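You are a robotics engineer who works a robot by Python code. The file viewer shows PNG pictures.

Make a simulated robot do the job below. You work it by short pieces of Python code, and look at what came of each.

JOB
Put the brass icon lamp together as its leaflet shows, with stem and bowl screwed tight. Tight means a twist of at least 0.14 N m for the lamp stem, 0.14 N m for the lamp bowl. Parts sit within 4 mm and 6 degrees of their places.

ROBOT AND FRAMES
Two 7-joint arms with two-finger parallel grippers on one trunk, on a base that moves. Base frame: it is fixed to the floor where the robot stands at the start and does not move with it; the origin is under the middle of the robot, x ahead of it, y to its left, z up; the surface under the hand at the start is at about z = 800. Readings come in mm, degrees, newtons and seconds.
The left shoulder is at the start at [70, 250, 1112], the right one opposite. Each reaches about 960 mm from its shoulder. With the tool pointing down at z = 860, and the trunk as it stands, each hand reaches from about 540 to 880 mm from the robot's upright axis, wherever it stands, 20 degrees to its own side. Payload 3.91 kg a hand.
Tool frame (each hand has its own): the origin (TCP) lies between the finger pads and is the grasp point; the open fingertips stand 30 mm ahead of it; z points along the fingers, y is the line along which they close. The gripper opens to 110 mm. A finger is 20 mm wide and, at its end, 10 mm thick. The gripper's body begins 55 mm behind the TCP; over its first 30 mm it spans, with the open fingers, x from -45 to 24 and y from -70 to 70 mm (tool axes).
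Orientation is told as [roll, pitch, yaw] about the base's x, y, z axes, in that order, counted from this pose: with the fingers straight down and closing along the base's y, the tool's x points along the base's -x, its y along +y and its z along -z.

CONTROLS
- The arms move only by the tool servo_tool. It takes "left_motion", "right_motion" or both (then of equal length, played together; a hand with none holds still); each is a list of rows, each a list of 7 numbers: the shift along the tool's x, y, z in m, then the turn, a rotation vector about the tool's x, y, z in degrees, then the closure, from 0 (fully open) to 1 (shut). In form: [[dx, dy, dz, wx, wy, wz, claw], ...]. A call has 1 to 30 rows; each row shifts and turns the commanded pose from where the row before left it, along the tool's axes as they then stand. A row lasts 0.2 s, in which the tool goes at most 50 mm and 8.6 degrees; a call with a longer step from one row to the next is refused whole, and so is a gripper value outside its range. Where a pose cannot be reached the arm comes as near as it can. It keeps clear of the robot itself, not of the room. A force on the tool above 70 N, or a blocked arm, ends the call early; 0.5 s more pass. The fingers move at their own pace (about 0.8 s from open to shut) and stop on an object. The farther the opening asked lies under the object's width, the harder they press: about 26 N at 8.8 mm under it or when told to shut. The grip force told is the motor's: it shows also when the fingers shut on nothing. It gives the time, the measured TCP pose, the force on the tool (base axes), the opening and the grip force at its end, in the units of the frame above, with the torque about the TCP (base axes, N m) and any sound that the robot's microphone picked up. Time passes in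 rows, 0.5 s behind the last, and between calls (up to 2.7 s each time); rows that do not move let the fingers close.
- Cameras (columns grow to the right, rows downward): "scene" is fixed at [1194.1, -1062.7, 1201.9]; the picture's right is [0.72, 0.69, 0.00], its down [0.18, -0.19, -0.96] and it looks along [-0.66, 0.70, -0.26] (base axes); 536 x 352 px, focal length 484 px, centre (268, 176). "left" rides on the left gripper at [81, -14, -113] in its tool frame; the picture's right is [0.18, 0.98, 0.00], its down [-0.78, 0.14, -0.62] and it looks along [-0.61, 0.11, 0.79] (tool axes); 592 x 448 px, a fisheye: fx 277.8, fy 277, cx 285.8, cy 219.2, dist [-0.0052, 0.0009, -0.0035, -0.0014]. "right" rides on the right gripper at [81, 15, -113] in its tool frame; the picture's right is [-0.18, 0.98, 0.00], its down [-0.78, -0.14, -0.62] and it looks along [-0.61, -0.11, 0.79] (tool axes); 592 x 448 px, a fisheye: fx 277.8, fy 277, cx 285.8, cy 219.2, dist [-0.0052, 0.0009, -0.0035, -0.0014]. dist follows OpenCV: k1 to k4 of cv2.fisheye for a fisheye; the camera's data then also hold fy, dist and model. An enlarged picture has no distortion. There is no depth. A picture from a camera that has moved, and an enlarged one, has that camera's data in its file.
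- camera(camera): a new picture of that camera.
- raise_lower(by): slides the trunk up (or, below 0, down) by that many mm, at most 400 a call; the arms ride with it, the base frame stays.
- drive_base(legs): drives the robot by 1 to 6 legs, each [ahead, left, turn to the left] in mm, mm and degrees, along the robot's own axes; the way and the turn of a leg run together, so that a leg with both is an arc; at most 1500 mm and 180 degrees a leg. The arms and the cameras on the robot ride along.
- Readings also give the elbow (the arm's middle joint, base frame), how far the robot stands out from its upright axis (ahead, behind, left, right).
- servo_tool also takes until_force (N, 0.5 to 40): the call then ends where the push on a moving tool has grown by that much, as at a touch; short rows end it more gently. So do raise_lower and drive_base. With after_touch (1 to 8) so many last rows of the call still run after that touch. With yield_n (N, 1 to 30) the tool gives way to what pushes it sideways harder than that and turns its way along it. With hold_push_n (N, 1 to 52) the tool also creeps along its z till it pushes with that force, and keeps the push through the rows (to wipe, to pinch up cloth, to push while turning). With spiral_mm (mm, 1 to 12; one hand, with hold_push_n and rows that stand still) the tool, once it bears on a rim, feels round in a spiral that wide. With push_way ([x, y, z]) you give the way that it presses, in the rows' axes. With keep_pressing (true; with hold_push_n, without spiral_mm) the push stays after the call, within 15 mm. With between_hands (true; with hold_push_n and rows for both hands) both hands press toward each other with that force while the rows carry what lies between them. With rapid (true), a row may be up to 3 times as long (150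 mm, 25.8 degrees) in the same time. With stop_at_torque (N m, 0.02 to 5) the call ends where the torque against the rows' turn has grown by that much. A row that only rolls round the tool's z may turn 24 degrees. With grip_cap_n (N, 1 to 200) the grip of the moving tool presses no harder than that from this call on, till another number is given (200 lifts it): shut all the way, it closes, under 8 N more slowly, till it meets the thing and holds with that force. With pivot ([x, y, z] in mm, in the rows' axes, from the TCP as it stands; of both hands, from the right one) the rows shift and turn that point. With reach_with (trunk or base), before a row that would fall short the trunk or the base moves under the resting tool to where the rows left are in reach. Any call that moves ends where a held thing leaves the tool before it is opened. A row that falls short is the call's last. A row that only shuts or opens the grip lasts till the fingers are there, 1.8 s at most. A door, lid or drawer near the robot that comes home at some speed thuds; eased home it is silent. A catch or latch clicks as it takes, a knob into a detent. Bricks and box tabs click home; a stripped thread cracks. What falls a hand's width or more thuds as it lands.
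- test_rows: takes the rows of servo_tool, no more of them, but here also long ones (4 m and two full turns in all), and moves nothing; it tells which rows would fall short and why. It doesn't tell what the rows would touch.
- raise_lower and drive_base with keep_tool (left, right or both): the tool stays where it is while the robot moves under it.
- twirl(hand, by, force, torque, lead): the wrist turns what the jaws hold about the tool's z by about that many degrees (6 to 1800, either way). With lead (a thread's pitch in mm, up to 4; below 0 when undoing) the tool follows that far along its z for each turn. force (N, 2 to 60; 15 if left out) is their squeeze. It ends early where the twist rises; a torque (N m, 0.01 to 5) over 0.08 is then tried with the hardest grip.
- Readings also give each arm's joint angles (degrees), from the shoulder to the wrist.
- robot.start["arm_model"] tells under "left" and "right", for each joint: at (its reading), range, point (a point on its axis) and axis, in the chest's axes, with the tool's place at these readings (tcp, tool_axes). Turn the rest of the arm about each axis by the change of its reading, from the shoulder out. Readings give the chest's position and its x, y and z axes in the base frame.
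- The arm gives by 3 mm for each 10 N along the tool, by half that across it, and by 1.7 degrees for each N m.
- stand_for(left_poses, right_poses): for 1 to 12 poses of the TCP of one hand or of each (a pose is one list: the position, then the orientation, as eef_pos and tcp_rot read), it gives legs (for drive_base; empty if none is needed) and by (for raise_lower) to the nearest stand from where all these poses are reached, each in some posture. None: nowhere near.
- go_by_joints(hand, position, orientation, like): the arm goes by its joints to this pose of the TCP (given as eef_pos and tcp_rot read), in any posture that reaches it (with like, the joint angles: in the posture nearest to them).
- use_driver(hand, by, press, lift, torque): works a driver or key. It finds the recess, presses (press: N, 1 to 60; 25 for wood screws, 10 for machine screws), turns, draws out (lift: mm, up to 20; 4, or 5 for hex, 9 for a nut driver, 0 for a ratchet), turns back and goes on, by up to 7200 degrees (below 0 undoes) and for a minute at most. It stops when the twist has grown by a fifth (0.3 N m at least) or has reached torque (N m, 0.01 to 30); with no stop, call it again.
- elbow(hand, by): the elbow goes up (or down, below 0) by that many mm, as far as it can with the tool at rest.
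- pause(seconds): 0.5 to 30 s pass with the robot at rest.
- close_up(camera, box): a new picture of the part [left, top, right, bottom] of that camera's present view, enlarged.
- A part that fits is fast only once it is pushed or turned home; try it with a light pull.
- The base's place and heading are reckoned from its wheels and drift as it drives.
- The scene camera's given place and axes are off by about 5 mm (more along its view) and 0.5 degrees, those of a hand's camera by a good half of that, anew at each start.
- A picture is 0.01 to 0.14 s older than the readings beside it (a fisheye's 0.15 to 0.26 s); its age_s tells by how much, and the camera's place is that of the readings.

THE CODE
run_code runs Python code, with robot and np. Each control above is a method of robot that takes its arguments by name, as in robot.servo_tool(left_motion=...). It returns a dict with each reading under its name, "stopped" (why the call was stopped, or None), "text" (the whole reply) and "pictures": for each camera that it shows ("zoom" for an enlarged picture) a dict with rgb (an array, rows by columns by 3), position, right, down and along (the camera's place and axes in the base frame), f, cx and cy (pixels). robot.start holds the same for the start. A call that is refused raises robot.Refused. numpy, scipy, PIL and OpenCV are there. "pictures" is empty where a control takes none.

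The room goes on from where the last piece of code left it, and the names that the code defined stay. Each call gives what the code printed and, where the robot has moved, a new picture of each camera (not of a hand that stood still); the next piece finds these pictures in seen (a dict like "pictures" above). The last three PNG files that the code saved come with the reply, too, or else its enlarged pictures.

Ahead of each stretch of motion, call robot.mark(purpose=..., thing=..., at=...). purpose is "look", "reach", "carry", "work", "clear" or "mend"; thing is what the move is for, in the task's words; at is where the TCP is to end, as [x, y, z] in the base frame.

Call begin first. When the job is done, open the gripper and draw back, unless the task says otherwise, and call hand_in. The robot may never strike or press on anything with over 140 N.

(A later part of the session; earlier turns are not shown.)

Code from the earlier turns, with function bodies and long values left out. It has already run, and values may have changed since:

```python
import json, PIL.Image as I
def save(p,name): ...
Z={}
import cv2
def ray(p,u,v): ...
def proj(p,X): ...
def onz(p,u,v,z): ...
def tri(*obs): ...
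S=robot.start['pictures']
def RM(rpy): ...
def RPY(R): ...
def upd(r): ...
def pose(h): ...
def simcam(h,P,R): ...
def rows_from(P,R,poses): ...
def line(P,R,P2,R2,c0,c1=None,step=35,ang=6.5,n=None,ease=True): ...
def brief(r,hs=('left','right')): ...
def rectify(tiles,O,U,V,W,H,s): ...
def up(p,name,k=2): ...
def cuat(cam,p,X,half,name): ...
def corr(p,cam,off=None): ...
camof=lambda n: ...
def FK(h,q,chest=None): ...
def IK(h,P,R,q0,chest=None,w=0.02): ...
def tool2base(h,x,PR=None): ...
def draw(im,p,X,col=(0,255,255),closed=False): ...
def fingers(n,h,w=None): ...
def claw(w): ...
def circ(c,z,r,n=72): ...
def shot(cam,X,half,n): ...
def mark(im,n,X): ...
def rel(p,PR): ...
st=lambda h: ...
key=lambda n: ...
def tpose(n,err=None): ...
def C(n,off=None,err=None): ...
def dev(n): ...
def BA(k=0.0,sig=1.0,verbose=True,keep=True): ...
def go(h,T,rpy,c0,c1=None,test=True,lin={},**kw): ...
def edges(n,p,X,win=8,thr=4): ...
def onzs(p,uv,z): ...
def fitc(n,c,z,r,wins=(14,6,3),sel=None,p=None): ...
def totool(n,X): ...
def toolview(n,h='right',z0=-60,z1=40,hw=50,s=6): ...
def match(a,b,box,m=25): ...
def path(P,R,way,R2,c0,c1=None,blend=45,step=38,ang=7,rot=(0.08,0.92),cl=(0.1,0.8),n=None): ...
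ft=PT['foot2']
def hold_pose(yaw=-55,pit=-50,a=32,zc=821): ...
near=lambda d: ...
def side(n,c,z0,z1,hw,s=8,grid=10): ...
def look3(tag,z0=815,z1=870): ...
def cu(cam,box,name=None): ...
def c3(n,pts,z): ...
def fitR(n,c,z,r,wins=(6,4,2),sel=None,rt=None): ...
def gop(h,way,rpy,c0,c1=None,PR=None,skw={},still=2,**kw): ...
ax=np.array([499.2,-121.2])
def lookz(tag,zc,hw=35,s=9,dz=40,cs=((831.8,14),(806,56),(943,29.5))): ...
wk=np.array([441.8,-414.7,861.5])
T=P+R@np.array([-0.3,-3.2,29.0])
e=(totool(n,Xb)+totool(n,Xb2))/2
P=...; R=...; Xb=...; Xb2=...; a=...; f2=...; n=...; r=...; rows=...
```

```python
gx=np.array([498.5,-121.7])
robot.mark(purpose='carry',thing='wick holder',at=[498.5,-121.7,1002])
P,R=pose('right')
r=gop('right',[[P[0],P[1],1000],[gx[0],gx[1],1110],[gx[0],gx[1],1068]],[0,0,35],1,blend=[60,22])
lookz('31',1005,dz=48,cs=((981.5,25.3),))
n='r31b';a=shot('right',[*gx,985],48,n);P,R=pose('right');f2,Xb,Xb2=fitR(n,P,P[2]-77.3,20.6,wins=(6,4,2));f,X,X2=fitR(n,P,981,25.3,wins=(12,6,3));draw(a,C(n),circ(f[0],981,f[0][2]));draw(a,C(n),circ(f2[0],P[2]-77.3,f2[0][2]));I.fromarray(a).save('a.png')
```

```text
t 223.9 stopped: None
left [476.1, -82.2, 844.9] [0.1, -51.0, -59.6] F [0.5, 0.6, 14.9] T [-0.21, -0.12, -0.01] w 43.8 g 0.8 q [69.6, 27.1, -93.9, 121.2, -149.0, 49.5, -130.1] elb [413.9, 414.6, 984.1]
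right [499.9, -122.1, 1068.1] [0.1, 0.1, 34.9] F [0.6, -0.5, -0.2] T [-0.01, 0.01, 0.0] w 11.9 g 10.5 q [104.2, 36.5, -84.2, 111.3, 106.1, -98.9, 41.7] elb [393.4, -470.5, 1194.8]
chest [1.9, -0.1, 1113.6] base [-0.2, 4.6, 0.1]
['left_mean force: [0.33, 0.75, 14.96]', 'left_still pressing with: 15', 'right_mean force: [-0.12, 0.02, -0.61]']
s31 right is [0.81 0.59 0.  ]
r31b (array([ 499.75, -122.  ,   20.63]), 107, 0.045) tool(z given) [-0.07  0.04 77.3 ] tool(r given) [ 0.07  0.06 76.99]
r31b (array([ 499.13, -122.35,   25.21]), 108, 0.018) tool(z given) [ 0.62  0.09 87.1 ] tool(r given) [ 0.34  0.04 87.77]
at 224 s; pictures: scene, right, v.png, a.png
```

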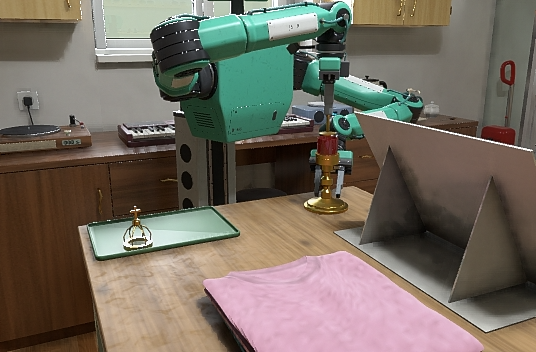

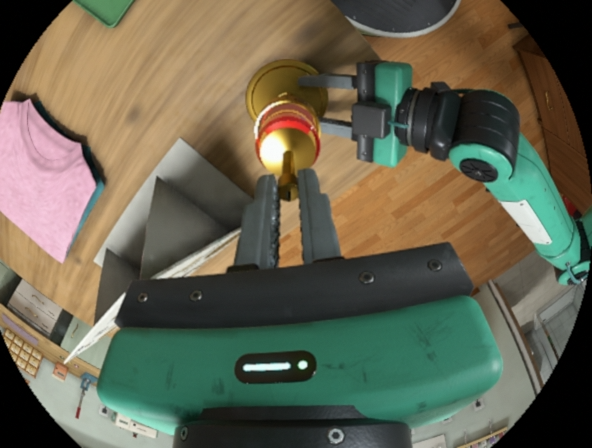

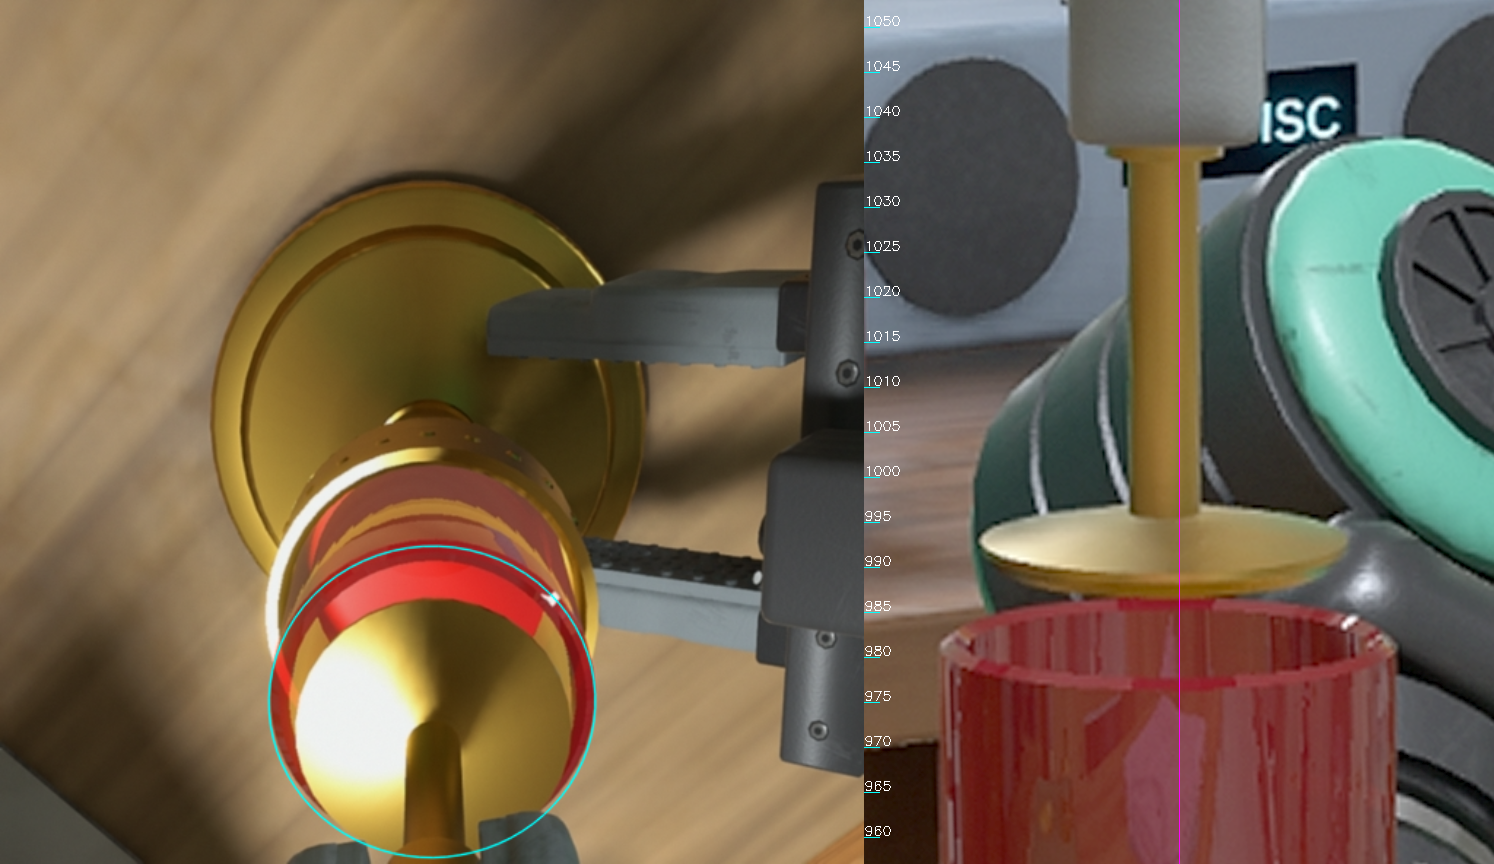

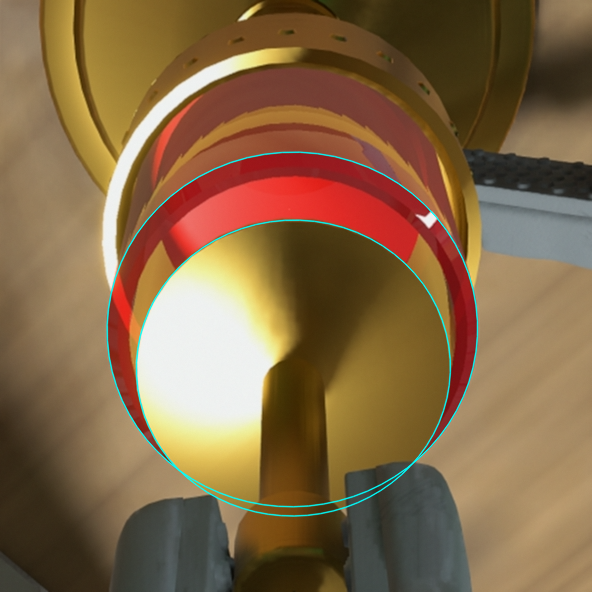

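```python
rows=[[-0.0003,0,0.005,0,0,0,1]]+[[0,0,0.005,0,0,0,1]]*11+[[0,0,0.002,0,0,0,1]]*6
r=upd(robot.servo_tool(right_motion=rows,until_force=3));brief(r,('right',));print(r['text'].split('chest axes')[1])
lookz('32',965,dz=48,cs=((981.3,25.3),))
n='r32b';a=shot('right',[*gx,975],65,n);P,R=pose('right');f,X,X2=fitR(n,P,981,25.3,wins=(14,6,3));draw(a,C(n),circ(f[0],981,f[0][2]));I.fromarray(a).save('a.png')
```

```text
t 227.9 stopped: stopped in row 17 (right hand): the force on the tool changed by as much as was asked; the commanded pose now lies on the row's line, as far along as the tool got
right [499.3, -120.7, 1002.4] [0.2, 0.1, 34.9] F [-0.5, -0.7, 0.0] T [0.05, 0.01, -0.02] w 11.9 g 10.6 q [99.0, 37.4, -87.9, 114.2, 99.7, -93.9, 42.4] elb [397.8, -476.9, 1165.8]
chest [2.0, -0.1, 1113.5] base [-0.2, 4.6, 0.1]
: [[1.0, 0.0, -0.0029], [0.0, 1.0, 0.0001], [0.0029, -0.0001, 1.0]]
stopped in row 17 (right hand): the force on the tool changed by as much as was asked; the commanded pose now lies on the row's line, as far along as the tool got
s32 right is [0.81 0.59 0.  ]
r32b (array([ 498.3 , -120.93,   25.23]), 97, 0.027) tool(z given) [ 0.92  0.31 21.4 ] tool(r given) [ 0.7   0.27 21.76]
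at 228 s; pictures: scene, right, v.png, a.png
```

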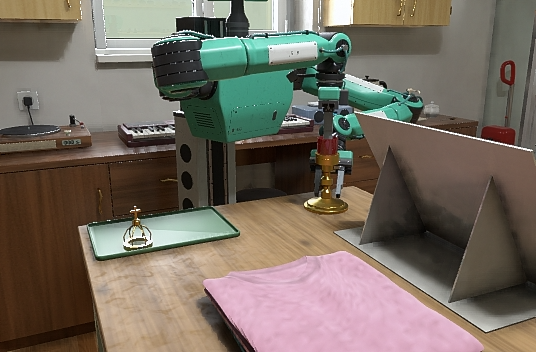

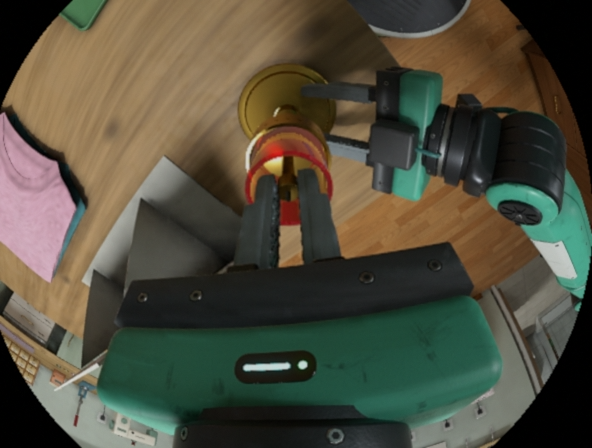

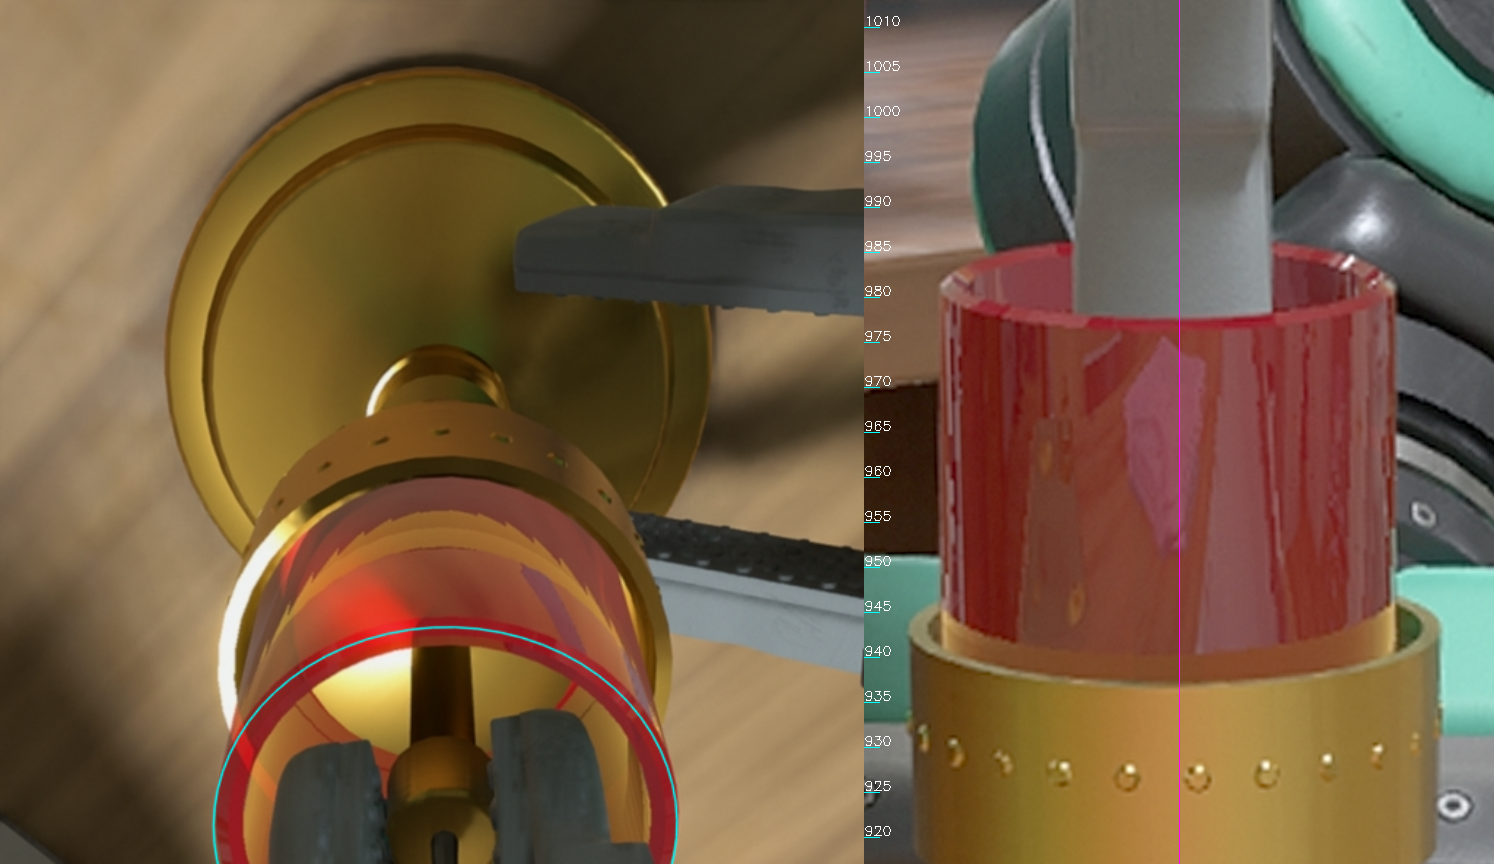

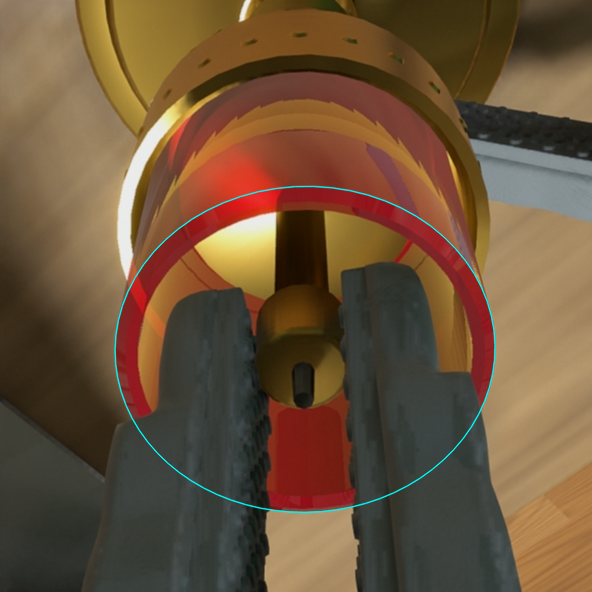

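```python
p=C('r_crown');d=onz(p,330,384,881)-onz(p,216,353,881);yc=float(np.degrees(np.arctan2(d[1],d[0])));print('cross',d,yc)
robot.mark(purpose='clear',thing='wick holder',at=[499.3,-120.7,1035])
r=upd(robot.servo_tool(right_motion=[[0,0,0,0,0,0,claw(17)]]));brief(r,('right',))
cr=np.array([368.7,-582.8,858]);P,R=pose('right')
if 15<r['right_gripper_width']<19.5:
    robot.mark(purpose='reach',thing='crown',at=[368.7,-582.8,881])
    r=gop('right',[[P[0],P[1],1058],[cr[0],cr[1],985],[cr[0],cr[1],930]],[0,0,yc],claw(17),claw(30),blend=[24,30],cl=(0.2,0.6),rot=(0.15,0.85))
    n='r33';a=shot('right',cr-[0,0,15],50,n);f,X,X2=fitR(n,cr,813.5,20.3,wins=(16,6,3));draw(a,C(n),circ(f[0],813.5,f[0][2]));mark(a,n,[X[0],X[1],889.5])
    draw(a,C(n),[[X[0],X[1],881]+pose('right')[1][:,0]*s for s in(-10,10)])
    shot('scene',cr+[0,0,15],32,'s33');shot('scene',[*ax,960],32,'s33b')
    I.fromarray(np.hstack([cv2.resize(a,(720,720)),side('s33',cr,835,915,25,9,0),side('s33b',ft,922,1002,35,9,0)])).save('a.png')
```

```text
cross [ 8.06 18.19  0.  ] 66.11412532872883
t 228.5 stopped: None
right [499.0, -120.9, 1002.3] [0.2, 0.2, 34.9] F [-0.6, -0.4, -0.3] T [0.01, -0.04, 0.01] w 17.2 g 0.0 q [99.0, 37.4, -87.9, 114.2, 99.7, -93.9, 42.4] elb [397.8, -476.9, 1165.8]
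chest [1.9, -0.1, 1113.6] base [-0.2, 4.6, 0.1]
t 233.2 stopped: None
left [476.1, -82.2, 845.0] [0.1, -50.7, -59.6] F [-0.1, 1.9, 13.2] T [-0.15, -0.14, -0.01] w 43.8 g 0.3 q [69.8, 27.2, -93.7, 121.1, -148.3, 49.5, -130.5] elb [413.9, 414.6, 984.1]
right [368.9, -584.8, 927.8] [0.1, -0.1, 66.5] F [0.7, 0.0, 0.2] T [-0.01, -0.01, 0.03] w 30.8 g 0.1 q [90.6, 102.6, -89.1, 115.1, 90.5, -91.4, -53.8] elb [2.0, -648.4, 1113.1]
chest [0.9, -1.4, 1111.0] base [-0.2, 4.6, 0.1]
['left_mean force: [0.95, 1.98, 13.91]', 'left_still pressing with: 15', 'right_mean force: [0.49, -0.26, -0.46]']
r33 (array([ 368.16, -583.16,   20.18]), 118, 0.023) tool(z given) [ -1.01   1.13 114.3 ] tool(r given) [ -1.51   1.06 115.63]
r33 305.2 511.1
s33 right is [0.5  0.86 0.  ]
s33b right is [0.81 0.59 0.  ]
at 233 s; pictures: scene, right, a.png
```

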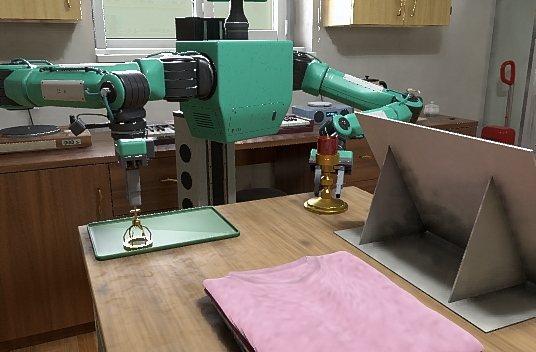

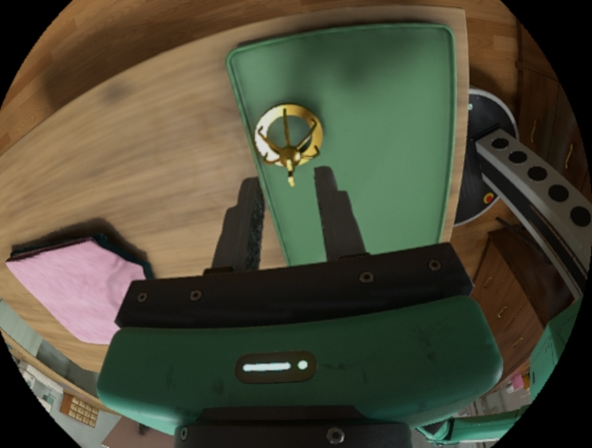

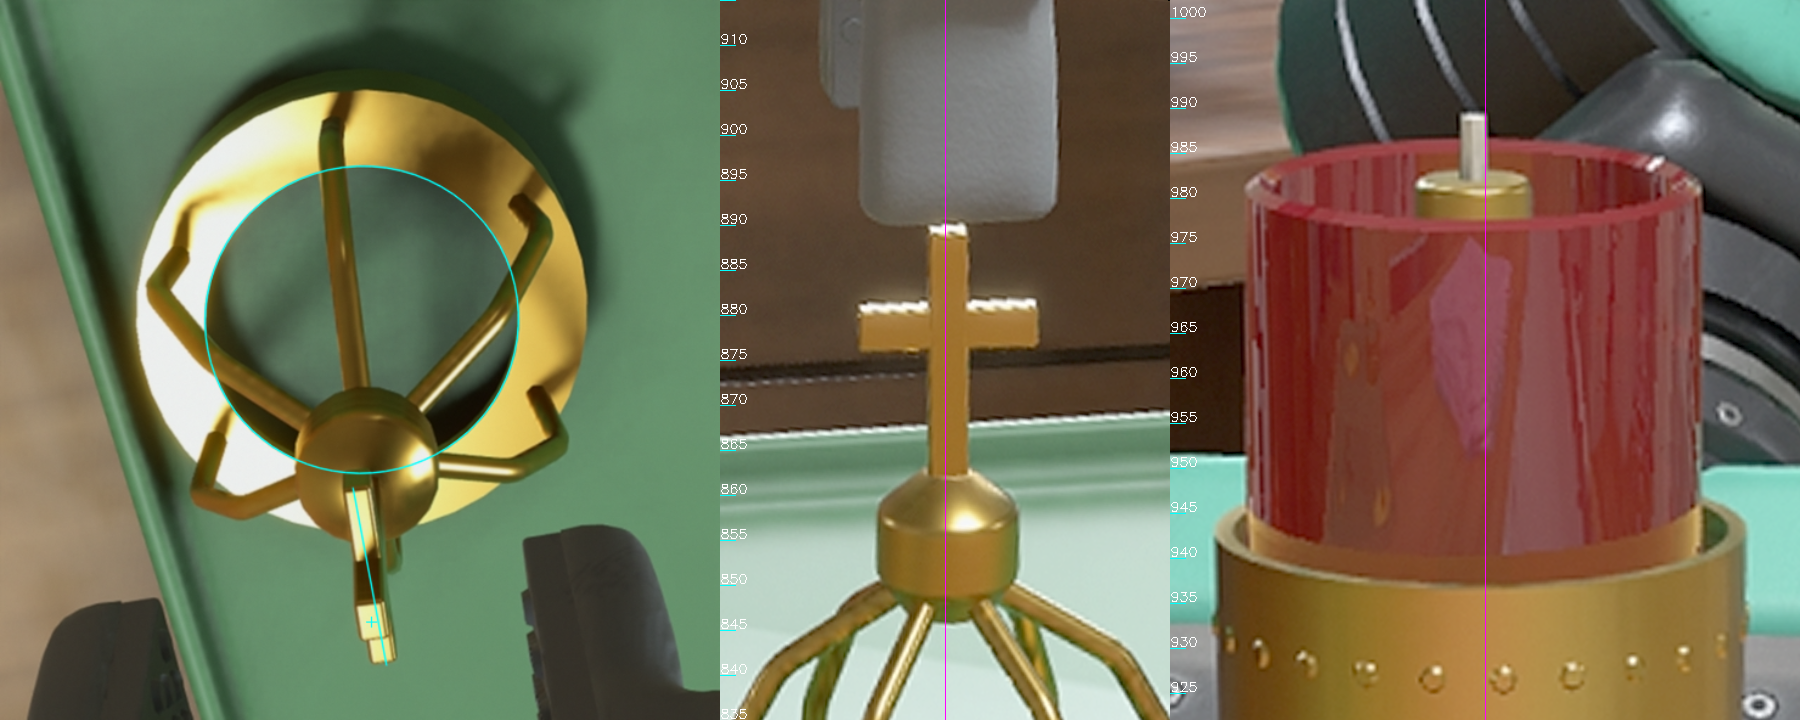

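```python
P,R=pose('right');T=P+R@np.array([-1.1,1.1,0])-[0,0,46.0]
rows=rows_from(P,R,line(P,R,T,RM([0,0,66.3]),claw(30),claw(24),n=5))+[[0,0,0,0,0,0,claw(24)]]*2
r=upd(robot.servo_tool(right_motion=rows));brief(r,('right',))
n='r34';a=shot('right',cr-[0,0,15],60,n);P,R=pose('right');f,X,X2=fitR(n,P,813.5,20.25,wins=(14,6,3));draw(a,C(n),circ(f[0],813.5,f[0][2]))
shot('scene',cr,32,'s34');I.fromarray(np.hstack([cv2.resize(a,(720,720)),side('s34',cr,815,895,35,9,0)])).save('a.png')
```

```text
t 234.7 stopped: None
right [368.8, -583.4, 882.2] [-0.1, 0.0, 66.1] F [-0.2, 0.3, -0.4] T [-0.01, -0.03, 0.04] w 25.1 g 0.0 q [90.1, 102.4, -96.2, 115.1, 87.3, -84.4, -53.2] elb [4.2, -644.7, 1111.9]
chest [1.5, -0.6, 1112.7] base [-0.2, 4.6, 0.1]
r34 (array([ 368.96, -583.32,   20.24]), 102, 0.028) tool(z given) [-0.14  0.01 68.7 ] tool(r given) [-0.17  0.   68.76]
s34 right is [0.5  0.86 0.  ]
at 235 s; pictures: scene, right, a.png
```

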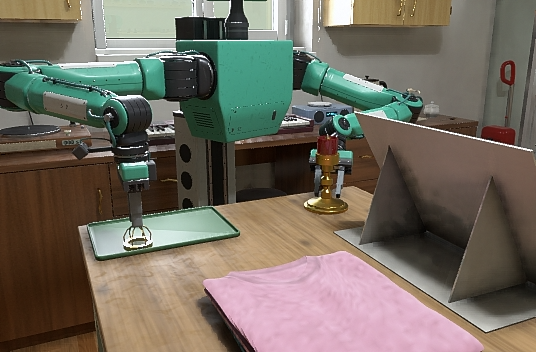

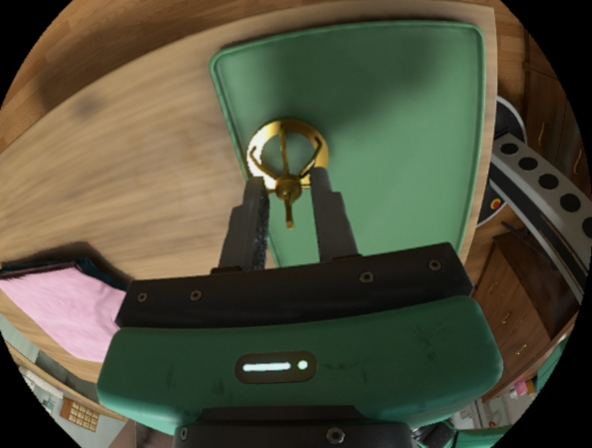

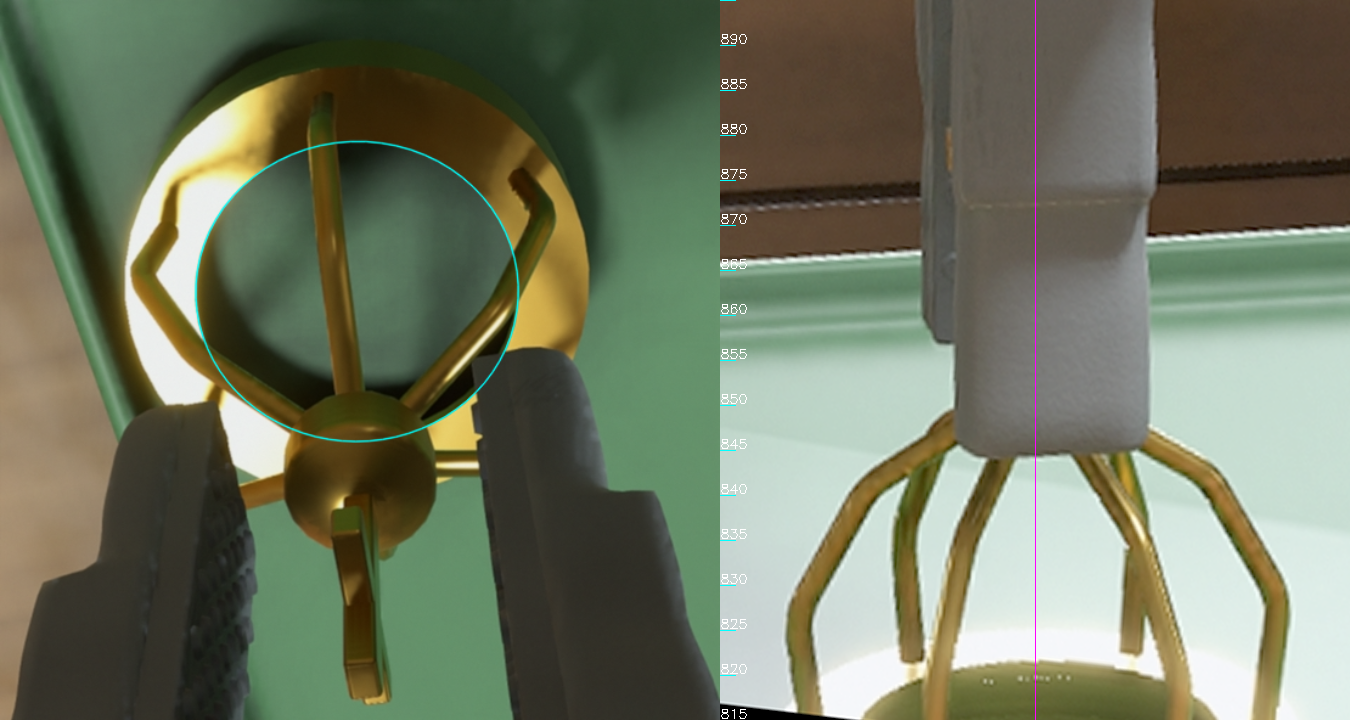

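```python
r=upd(robot.servo_tool(right_motion=[[0,0,0,0,0,0,1]]*2,grip_cap_n=16));brief(r,('right',))
n='r35';a=shot('right',cr-[0,0,15],60,n);P,R=pose('right');f,X,X2=fitR(n,P,813.5,20.25,wins=(14,6,3))
if 13<r['right_gripper_width']<16.5 and np.abs(totool(n,X)[:2]).max()<1.2:
    robot.mark(purpose='carry',thing='crown',at=[498.5,-121.7,1053])
    r=gop('right',[[P[0],P[1],990],[gx[0],gx[1],1122],[gx[0],gx[1],1069]],[0,0,35],1,blend=[55,24],rot=(0.12,0.85))
    lookz('36',1005,dz=48,cs=((981.5,25.3),))
    n='r36b';a=shot('right',[*gx,985],55,n);P,R=pose('right');f2,Xb,Xb2=fitR(n,P,P[2]-68.7,20.25,wins=(8,4,2));draw(a,C(n),circ(f2[0],P[2]-68.7,f2[0][2]));mark(a,n,[P[0],P[1],989.3]);draw(a,C(n),circ(P,982,6.5));I.fromarray(a).resize((1184,1184),I.LANCZOS).save('a.png')
```

```text
t 235.7 stopped: None
right [368.5, -583.4, 882.4] [-0.1, -0.1, 66.1] F [0.1, 0.2, 0.3] T [-0.01, -0.03, 0.01] w 15.0 g 15.1 q [90.1, 102.4, -96.2, 115.1, 87.4, -84.4, -53.3] elb [3.5, -644.2, 1110.2]
chest [1.5, -0.6, 1112.7] base [-0.2, 4.6, 0.1]
r35 (array([ 368.83, -582.98,   20.26]), 89, 0.028) tool(z given) [-0.4  -0.01 68.9 ] tool(r given) [-0.35 -0.01 68.78]
t 240.8 stopped: None
left [476.0, -82.2, 844.9] [0.1, -51.0, -59.5] F [1.1, 0.3, 15.5] T [-0.25, -0.1, 0.03] w 43.8 g 0.9 q [69.7, 27.1, -93.9, 121.2, -149.0, 49.5, -130.1] elb [411.6, 415.5, 985.1]
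right [497.9, -121.1, 1068.1] [-0.2, 0.2, 34.8] F [0.2, 0.1, -0.5] T [-0.02, -0.01, -0.01] w 15.0 g 15.1 q [104.4, 36.3, -84.3, 111.4, 105.9, -99.0, 42.1] elb [394.4, -471.8, 1197.3]
chest [3.5, -0.4, 1111.5] base [-0.2, 4.6, 0.1]
['left_mean force: [0.55, 0.51, 14.92]', 'left_still pressing with: 15', 'right_mean force: [0.06, 0.06, -1.05]']
s36 right is [0.81 0.59 0.  ]
r36b (array([ 498.16, -121.23,   20.24]), 80, 0.027) tool(z given) [-0.38 -0.01 68.7 ] tool(r given) [-0.42 -0.02 68.78]
r36b 303.4 358.7
at 241 s; pictures: scene, right, v.png, a.png
```

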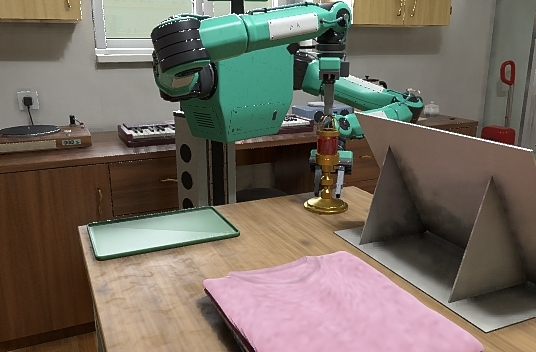

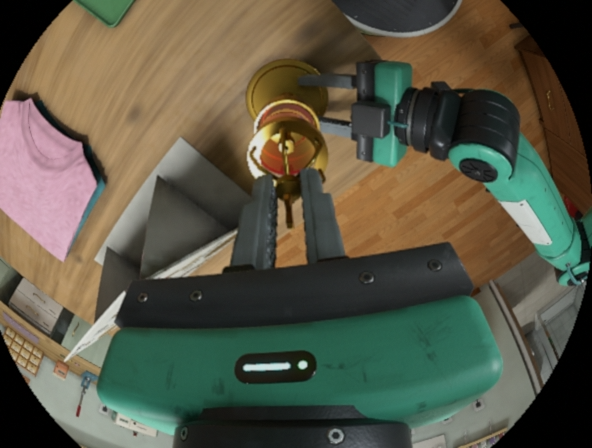

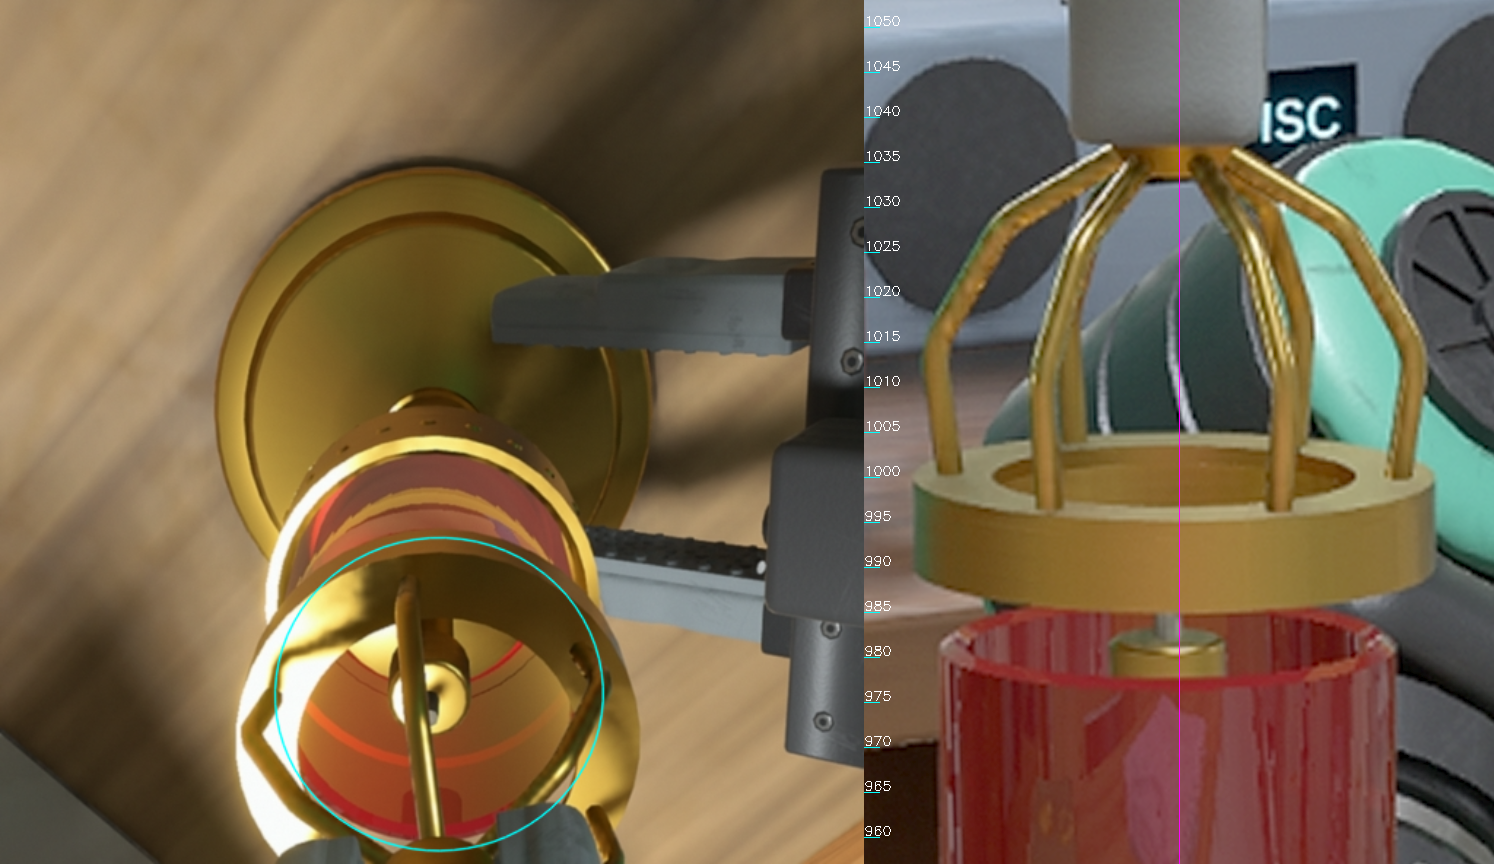

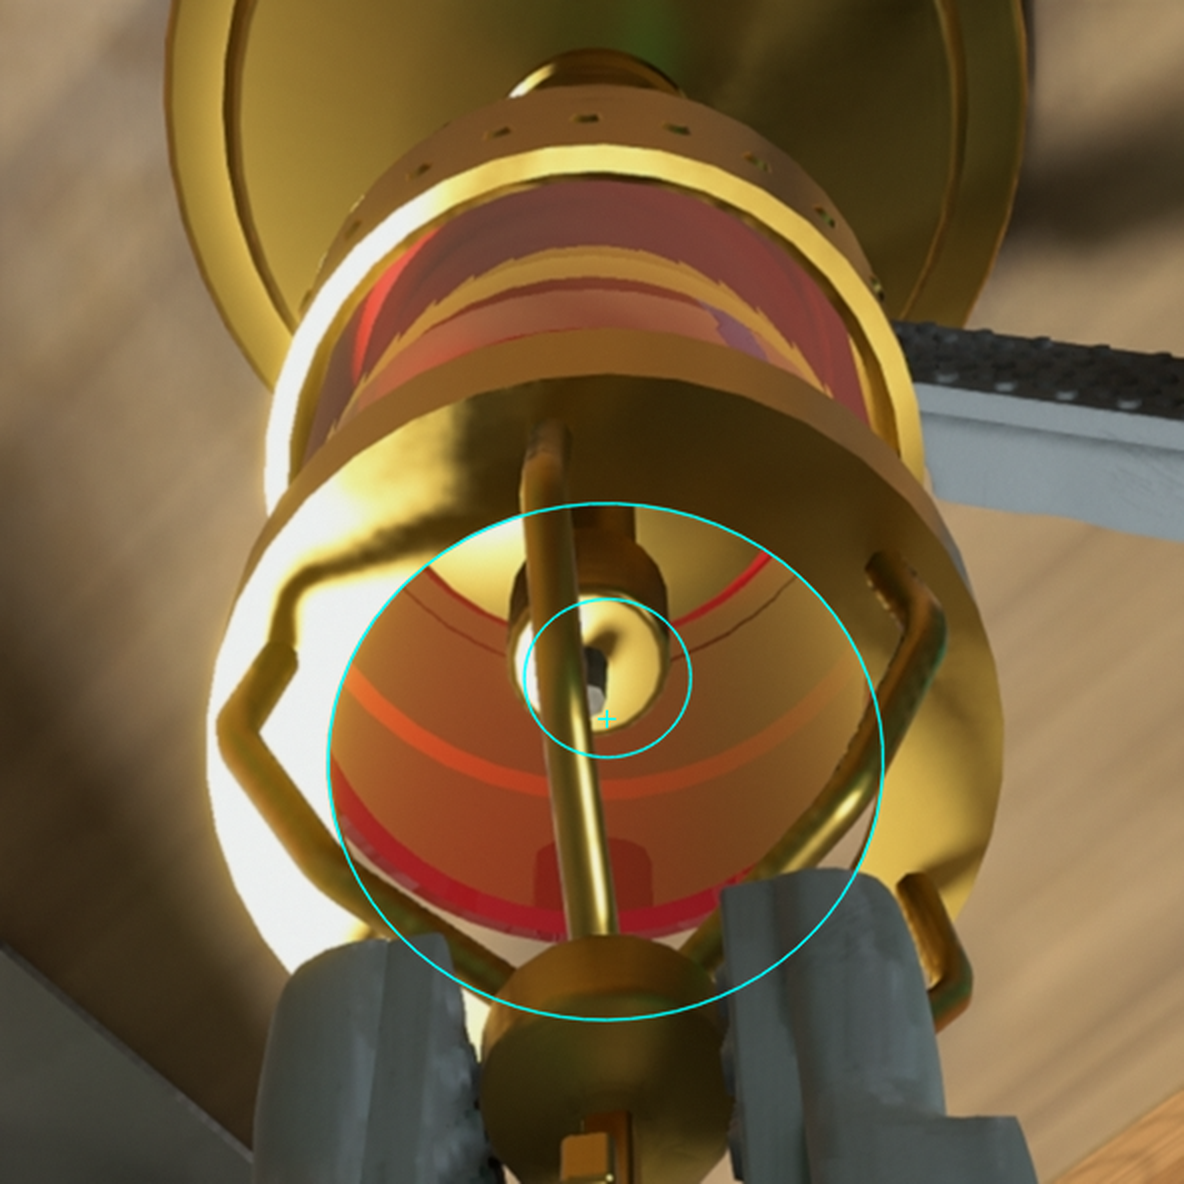

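```python
P,R=pose('right');c0=P+R@np.array([1,-1.3,0]);f,X,X2=fitR('r36b',c0,943,29.5,wins=(5,3,2),sel=lambda d:(d@R[:,0])>3)
rows=[[0.0007,-0.0012,0.002,0,0,0,1],[0,0,0.003,0,0,0,1]]+[[0,0,0.002,0,0,0,1]]*8
r=upd(robot.servo_tool(right_motion=rows,until_force=3.5));brief(r,('right',));print(r['text'].split('chest axes')[1])
lookz('37',985,dz=48,cs=((981.5,25.3),))
```

```text
r36b (array([ 497.81, -122.28,   29.51]), 67, 0.023) tool(z given) [  0.31  -0.48 125.1 ] tool(r given) [  0.35  -0.47 125.  ]
t 243.4 stopped: stopped in row 10 (right hand): the force on the tool changed by as much as was asked; the commanded pose now lies on the row's line, as far along as the tool got
right [500.7, -121.6, 1050.8] [-0.2, 0.3, 34.8] F [0.0, 1.3, -0.4] T [-0.01, 0.04, -0.01] w 15.0 g 15.3 q [102.8, 36.6, -85.0, 111.9, 104.2, -98.0, 42.0] elb [395.8, -471.6, 1188.3]
chest [3.4, -0.4, 1111.5] base [-0.2, 4.6, 0.1]
: [[1.0, 0.0, -0.0028], [0.0, 1.0, 0.0001], [0.0028, -0.0001, 1.0]]
stopped in row 10 (right hand): the force on the tool changed by as much as was asked; the commanded pose now lies on the row's line, as far along as the tool got
s37 right is [0.81 0.59 0.  ]
at 243 s; pictures: scene, right, v.png
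```

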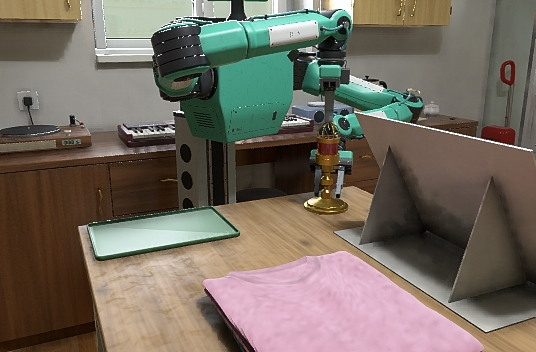

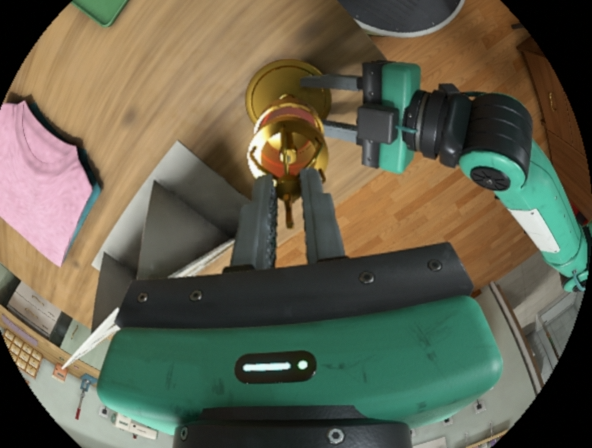

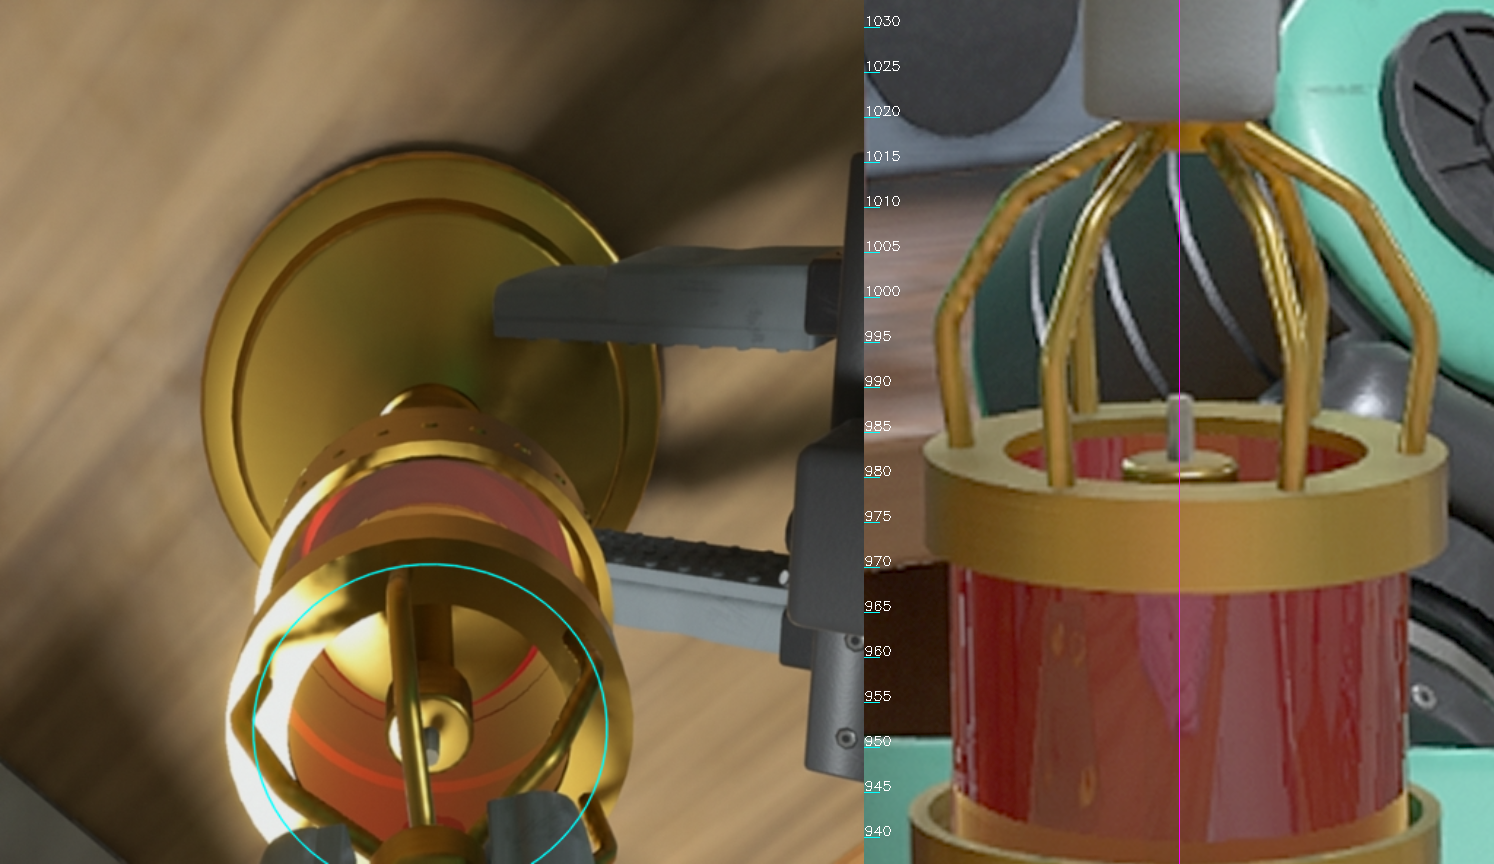

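```python
robot.mark(purpose='clear',thing='crown',at=[440,-330,1135])
r=upd(robot.servo_tool(right_motion=[[0,0,0,0,0,0,claw(30)]]));brief(r,('right',))
P,R=pose('right')
if r['right_gripper_width']>26:
    r=gop('right',[[P[0],P[1],1135],[440,-330,1135]],[0,0,30],claw(30),0,blend=[30],cl=(0.1,0.85),rot=(0.3,0.95),step=30)
    shot('scene',[*ax,930],90,'s38');up(Z['s38'],'a.png')
```

```text
t 244.6 stopped: None
right [499.8, -122.8, 1050.9] [-0.2, 0.3, 34.8] F [-0.1, 0.4, -0.1] T [-0.01, 0.0, -0.01] w 30.0 g 0.0 q [102.8, 36.7, -85.0, 112.0, 104.2, -98.0, 41.9] elb [392.7, -471.7, 1190.5]
chest [3.4, -0.4, 1111.5] base [-0.2, 4.6, 0.1]
t 247.9 stopped: None
left [476.0, -82.2, 844.9] [0.0, -50.9, -59.6] F [0.7, 2.1, 16.5] T [-0.18, -0.12, -0.01] w 43.8 g 0.9 q [69.7, 27.2, -93.9, 121.2, -148.7, 49.4, -130.2] elb [414.2, 414.8, 984.6]
right [438.5, -329.9, 1134.3] [0.2, 0.2, 30.3] F [-0.6, -0.1, 0.0] T [-0.04, -0.01, -0.02] w 108.5 g 0.2 q [116.0, 66.0, -85.0, 117.8, 114.0, -109.9, 26.3] elb [232.9, -606.0, 1193.8]
chest [3.7, -0.4, 1111.8] base [-0.2, 4.6, 0.1]
['left_mean force: [0.94, 2.2, 15.45]', 'left_still pressing with: 15', 'right_mean force: [-0.14, -0.41, 0.06]']
at 248 s; pictures: scene, right, a.png
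```

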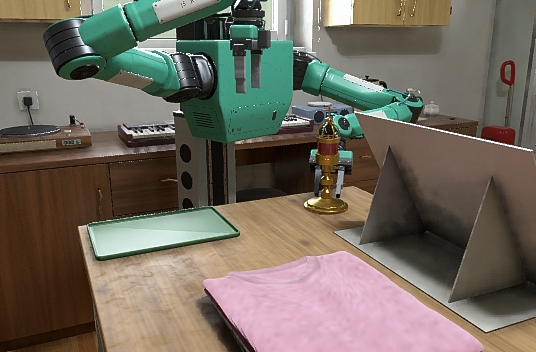

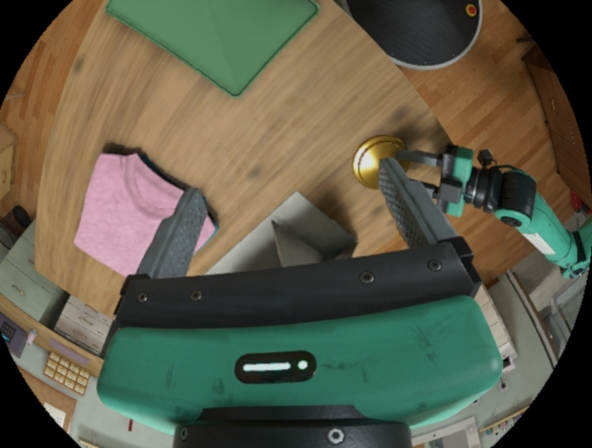

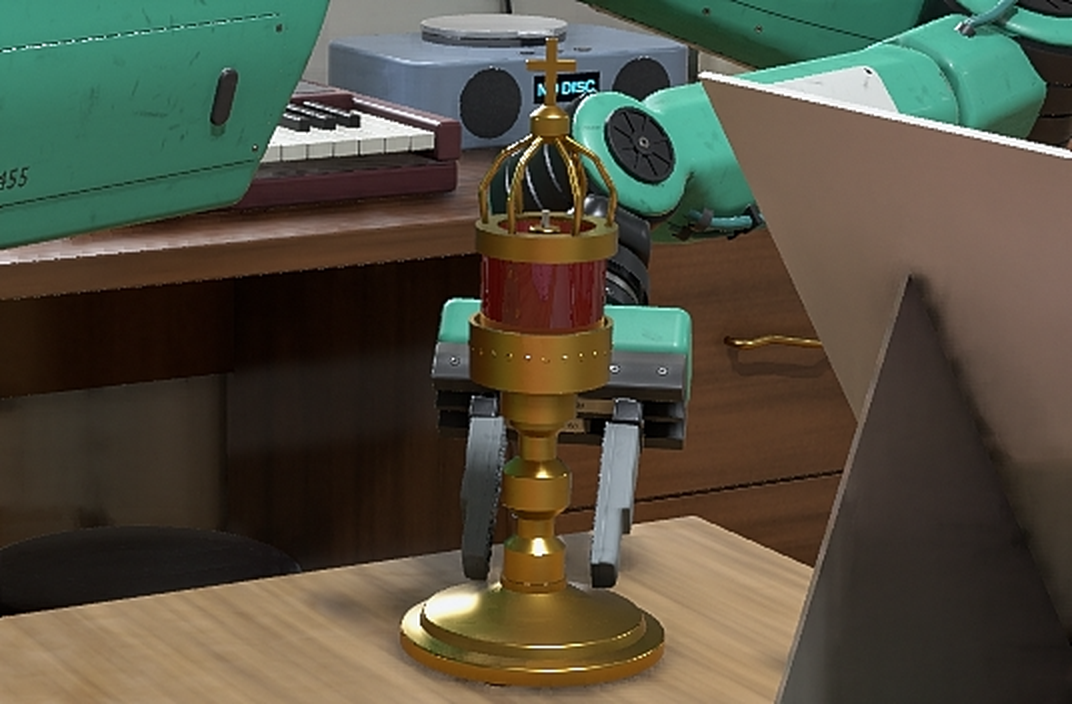

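```python
P,R=pose('left');T=[440,65,985]
robot.mark(purpose='clear',thing='lamp foot',at=T)
pp=[(P+[0,0,2],R,claw(44)),(P+[0,0,5]-R[:,2]*1.5,R,claw(44))]
pp+=path(pp[-1][0],R,[pp[-1][0]+[0,0,10]-R[:,2]*60,T],RM([0,-50,-62]),claw(44),0,blend=30,step=28,cl=(0.15,0.8))
rows=rows_from(P,R,pp)+[[0,0,0,0,0,0,0]]*2
t=robot.test_rows(left_motion=rows)['text'];print(t)
if 'every row' in t:
    r=upd(robot.servo_tool(left_motion=rows));brief(r);print(r['text'].split('chest axes')[1])
    shot('scene',[*ax,1000],45,'s39a');shot('scene',[*ax,870],45,'s39b');shot('left',[*ax,915],110,'l39')
    I.fromarray(np.hstack([np.vstack([side('s39a',ax,935,1065,60,4,0),side('s39b',ax,795,935,60,4,0)]),side('l39',ax,795,1065,60,4,0)])).save('a.png')
    now=robot.camera(camera='scene')['pictures']['scene']['rgb']
    I.fromarray(np.vstack([np.hstack([S['scene']['rgb'],now]),np.hstack([cv2.absdiff(S['scene']['rgb'],now),(S['scene']['rgb']//2+now//2)])])).save('b.png')
```

```text
every row is in reach
t 250.7 stopped: None
left [440.4, 63.5, 980.7] [-0.2, -49.1, -62.1] F [-0.5, 0.0, -0.4] T [-0.01, 0.01, 0.01] w 109.9 g 0.0 q [88.2, 53.2, -89.3, 139.4, -116.4, 46.5, -145.9] elb [326.1, 555.0, 1105.4]
right [440.5, -329.7, 1134.9] [0.2, 0.2, 30.2] F [0.1, -0.2, -0.6] T [0.0, -0.05, 0.04] w 108.5 g 0.1 q [116.0, 66.0, -84.9, 117.8, 114.1, -109.9, 26.4] elb [232.9, -606.0, 1193.8]
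chest [4.1, -1.0, 1111.4] base [-0.2, 4.6, 0.1]
: [[1.0, 0.0, -0.0031], [0.0, 1.0, 0.0004], [0.0031, -0.0004, 1.0]]
s39a right is [0.81 0.59 0.  ]
s39b right is [0.81 0.59 0.  ]
l39 right is [-0.91 -0.41  0.  ]
at 251 s; pictures: scene, left, a.png, b.png
```

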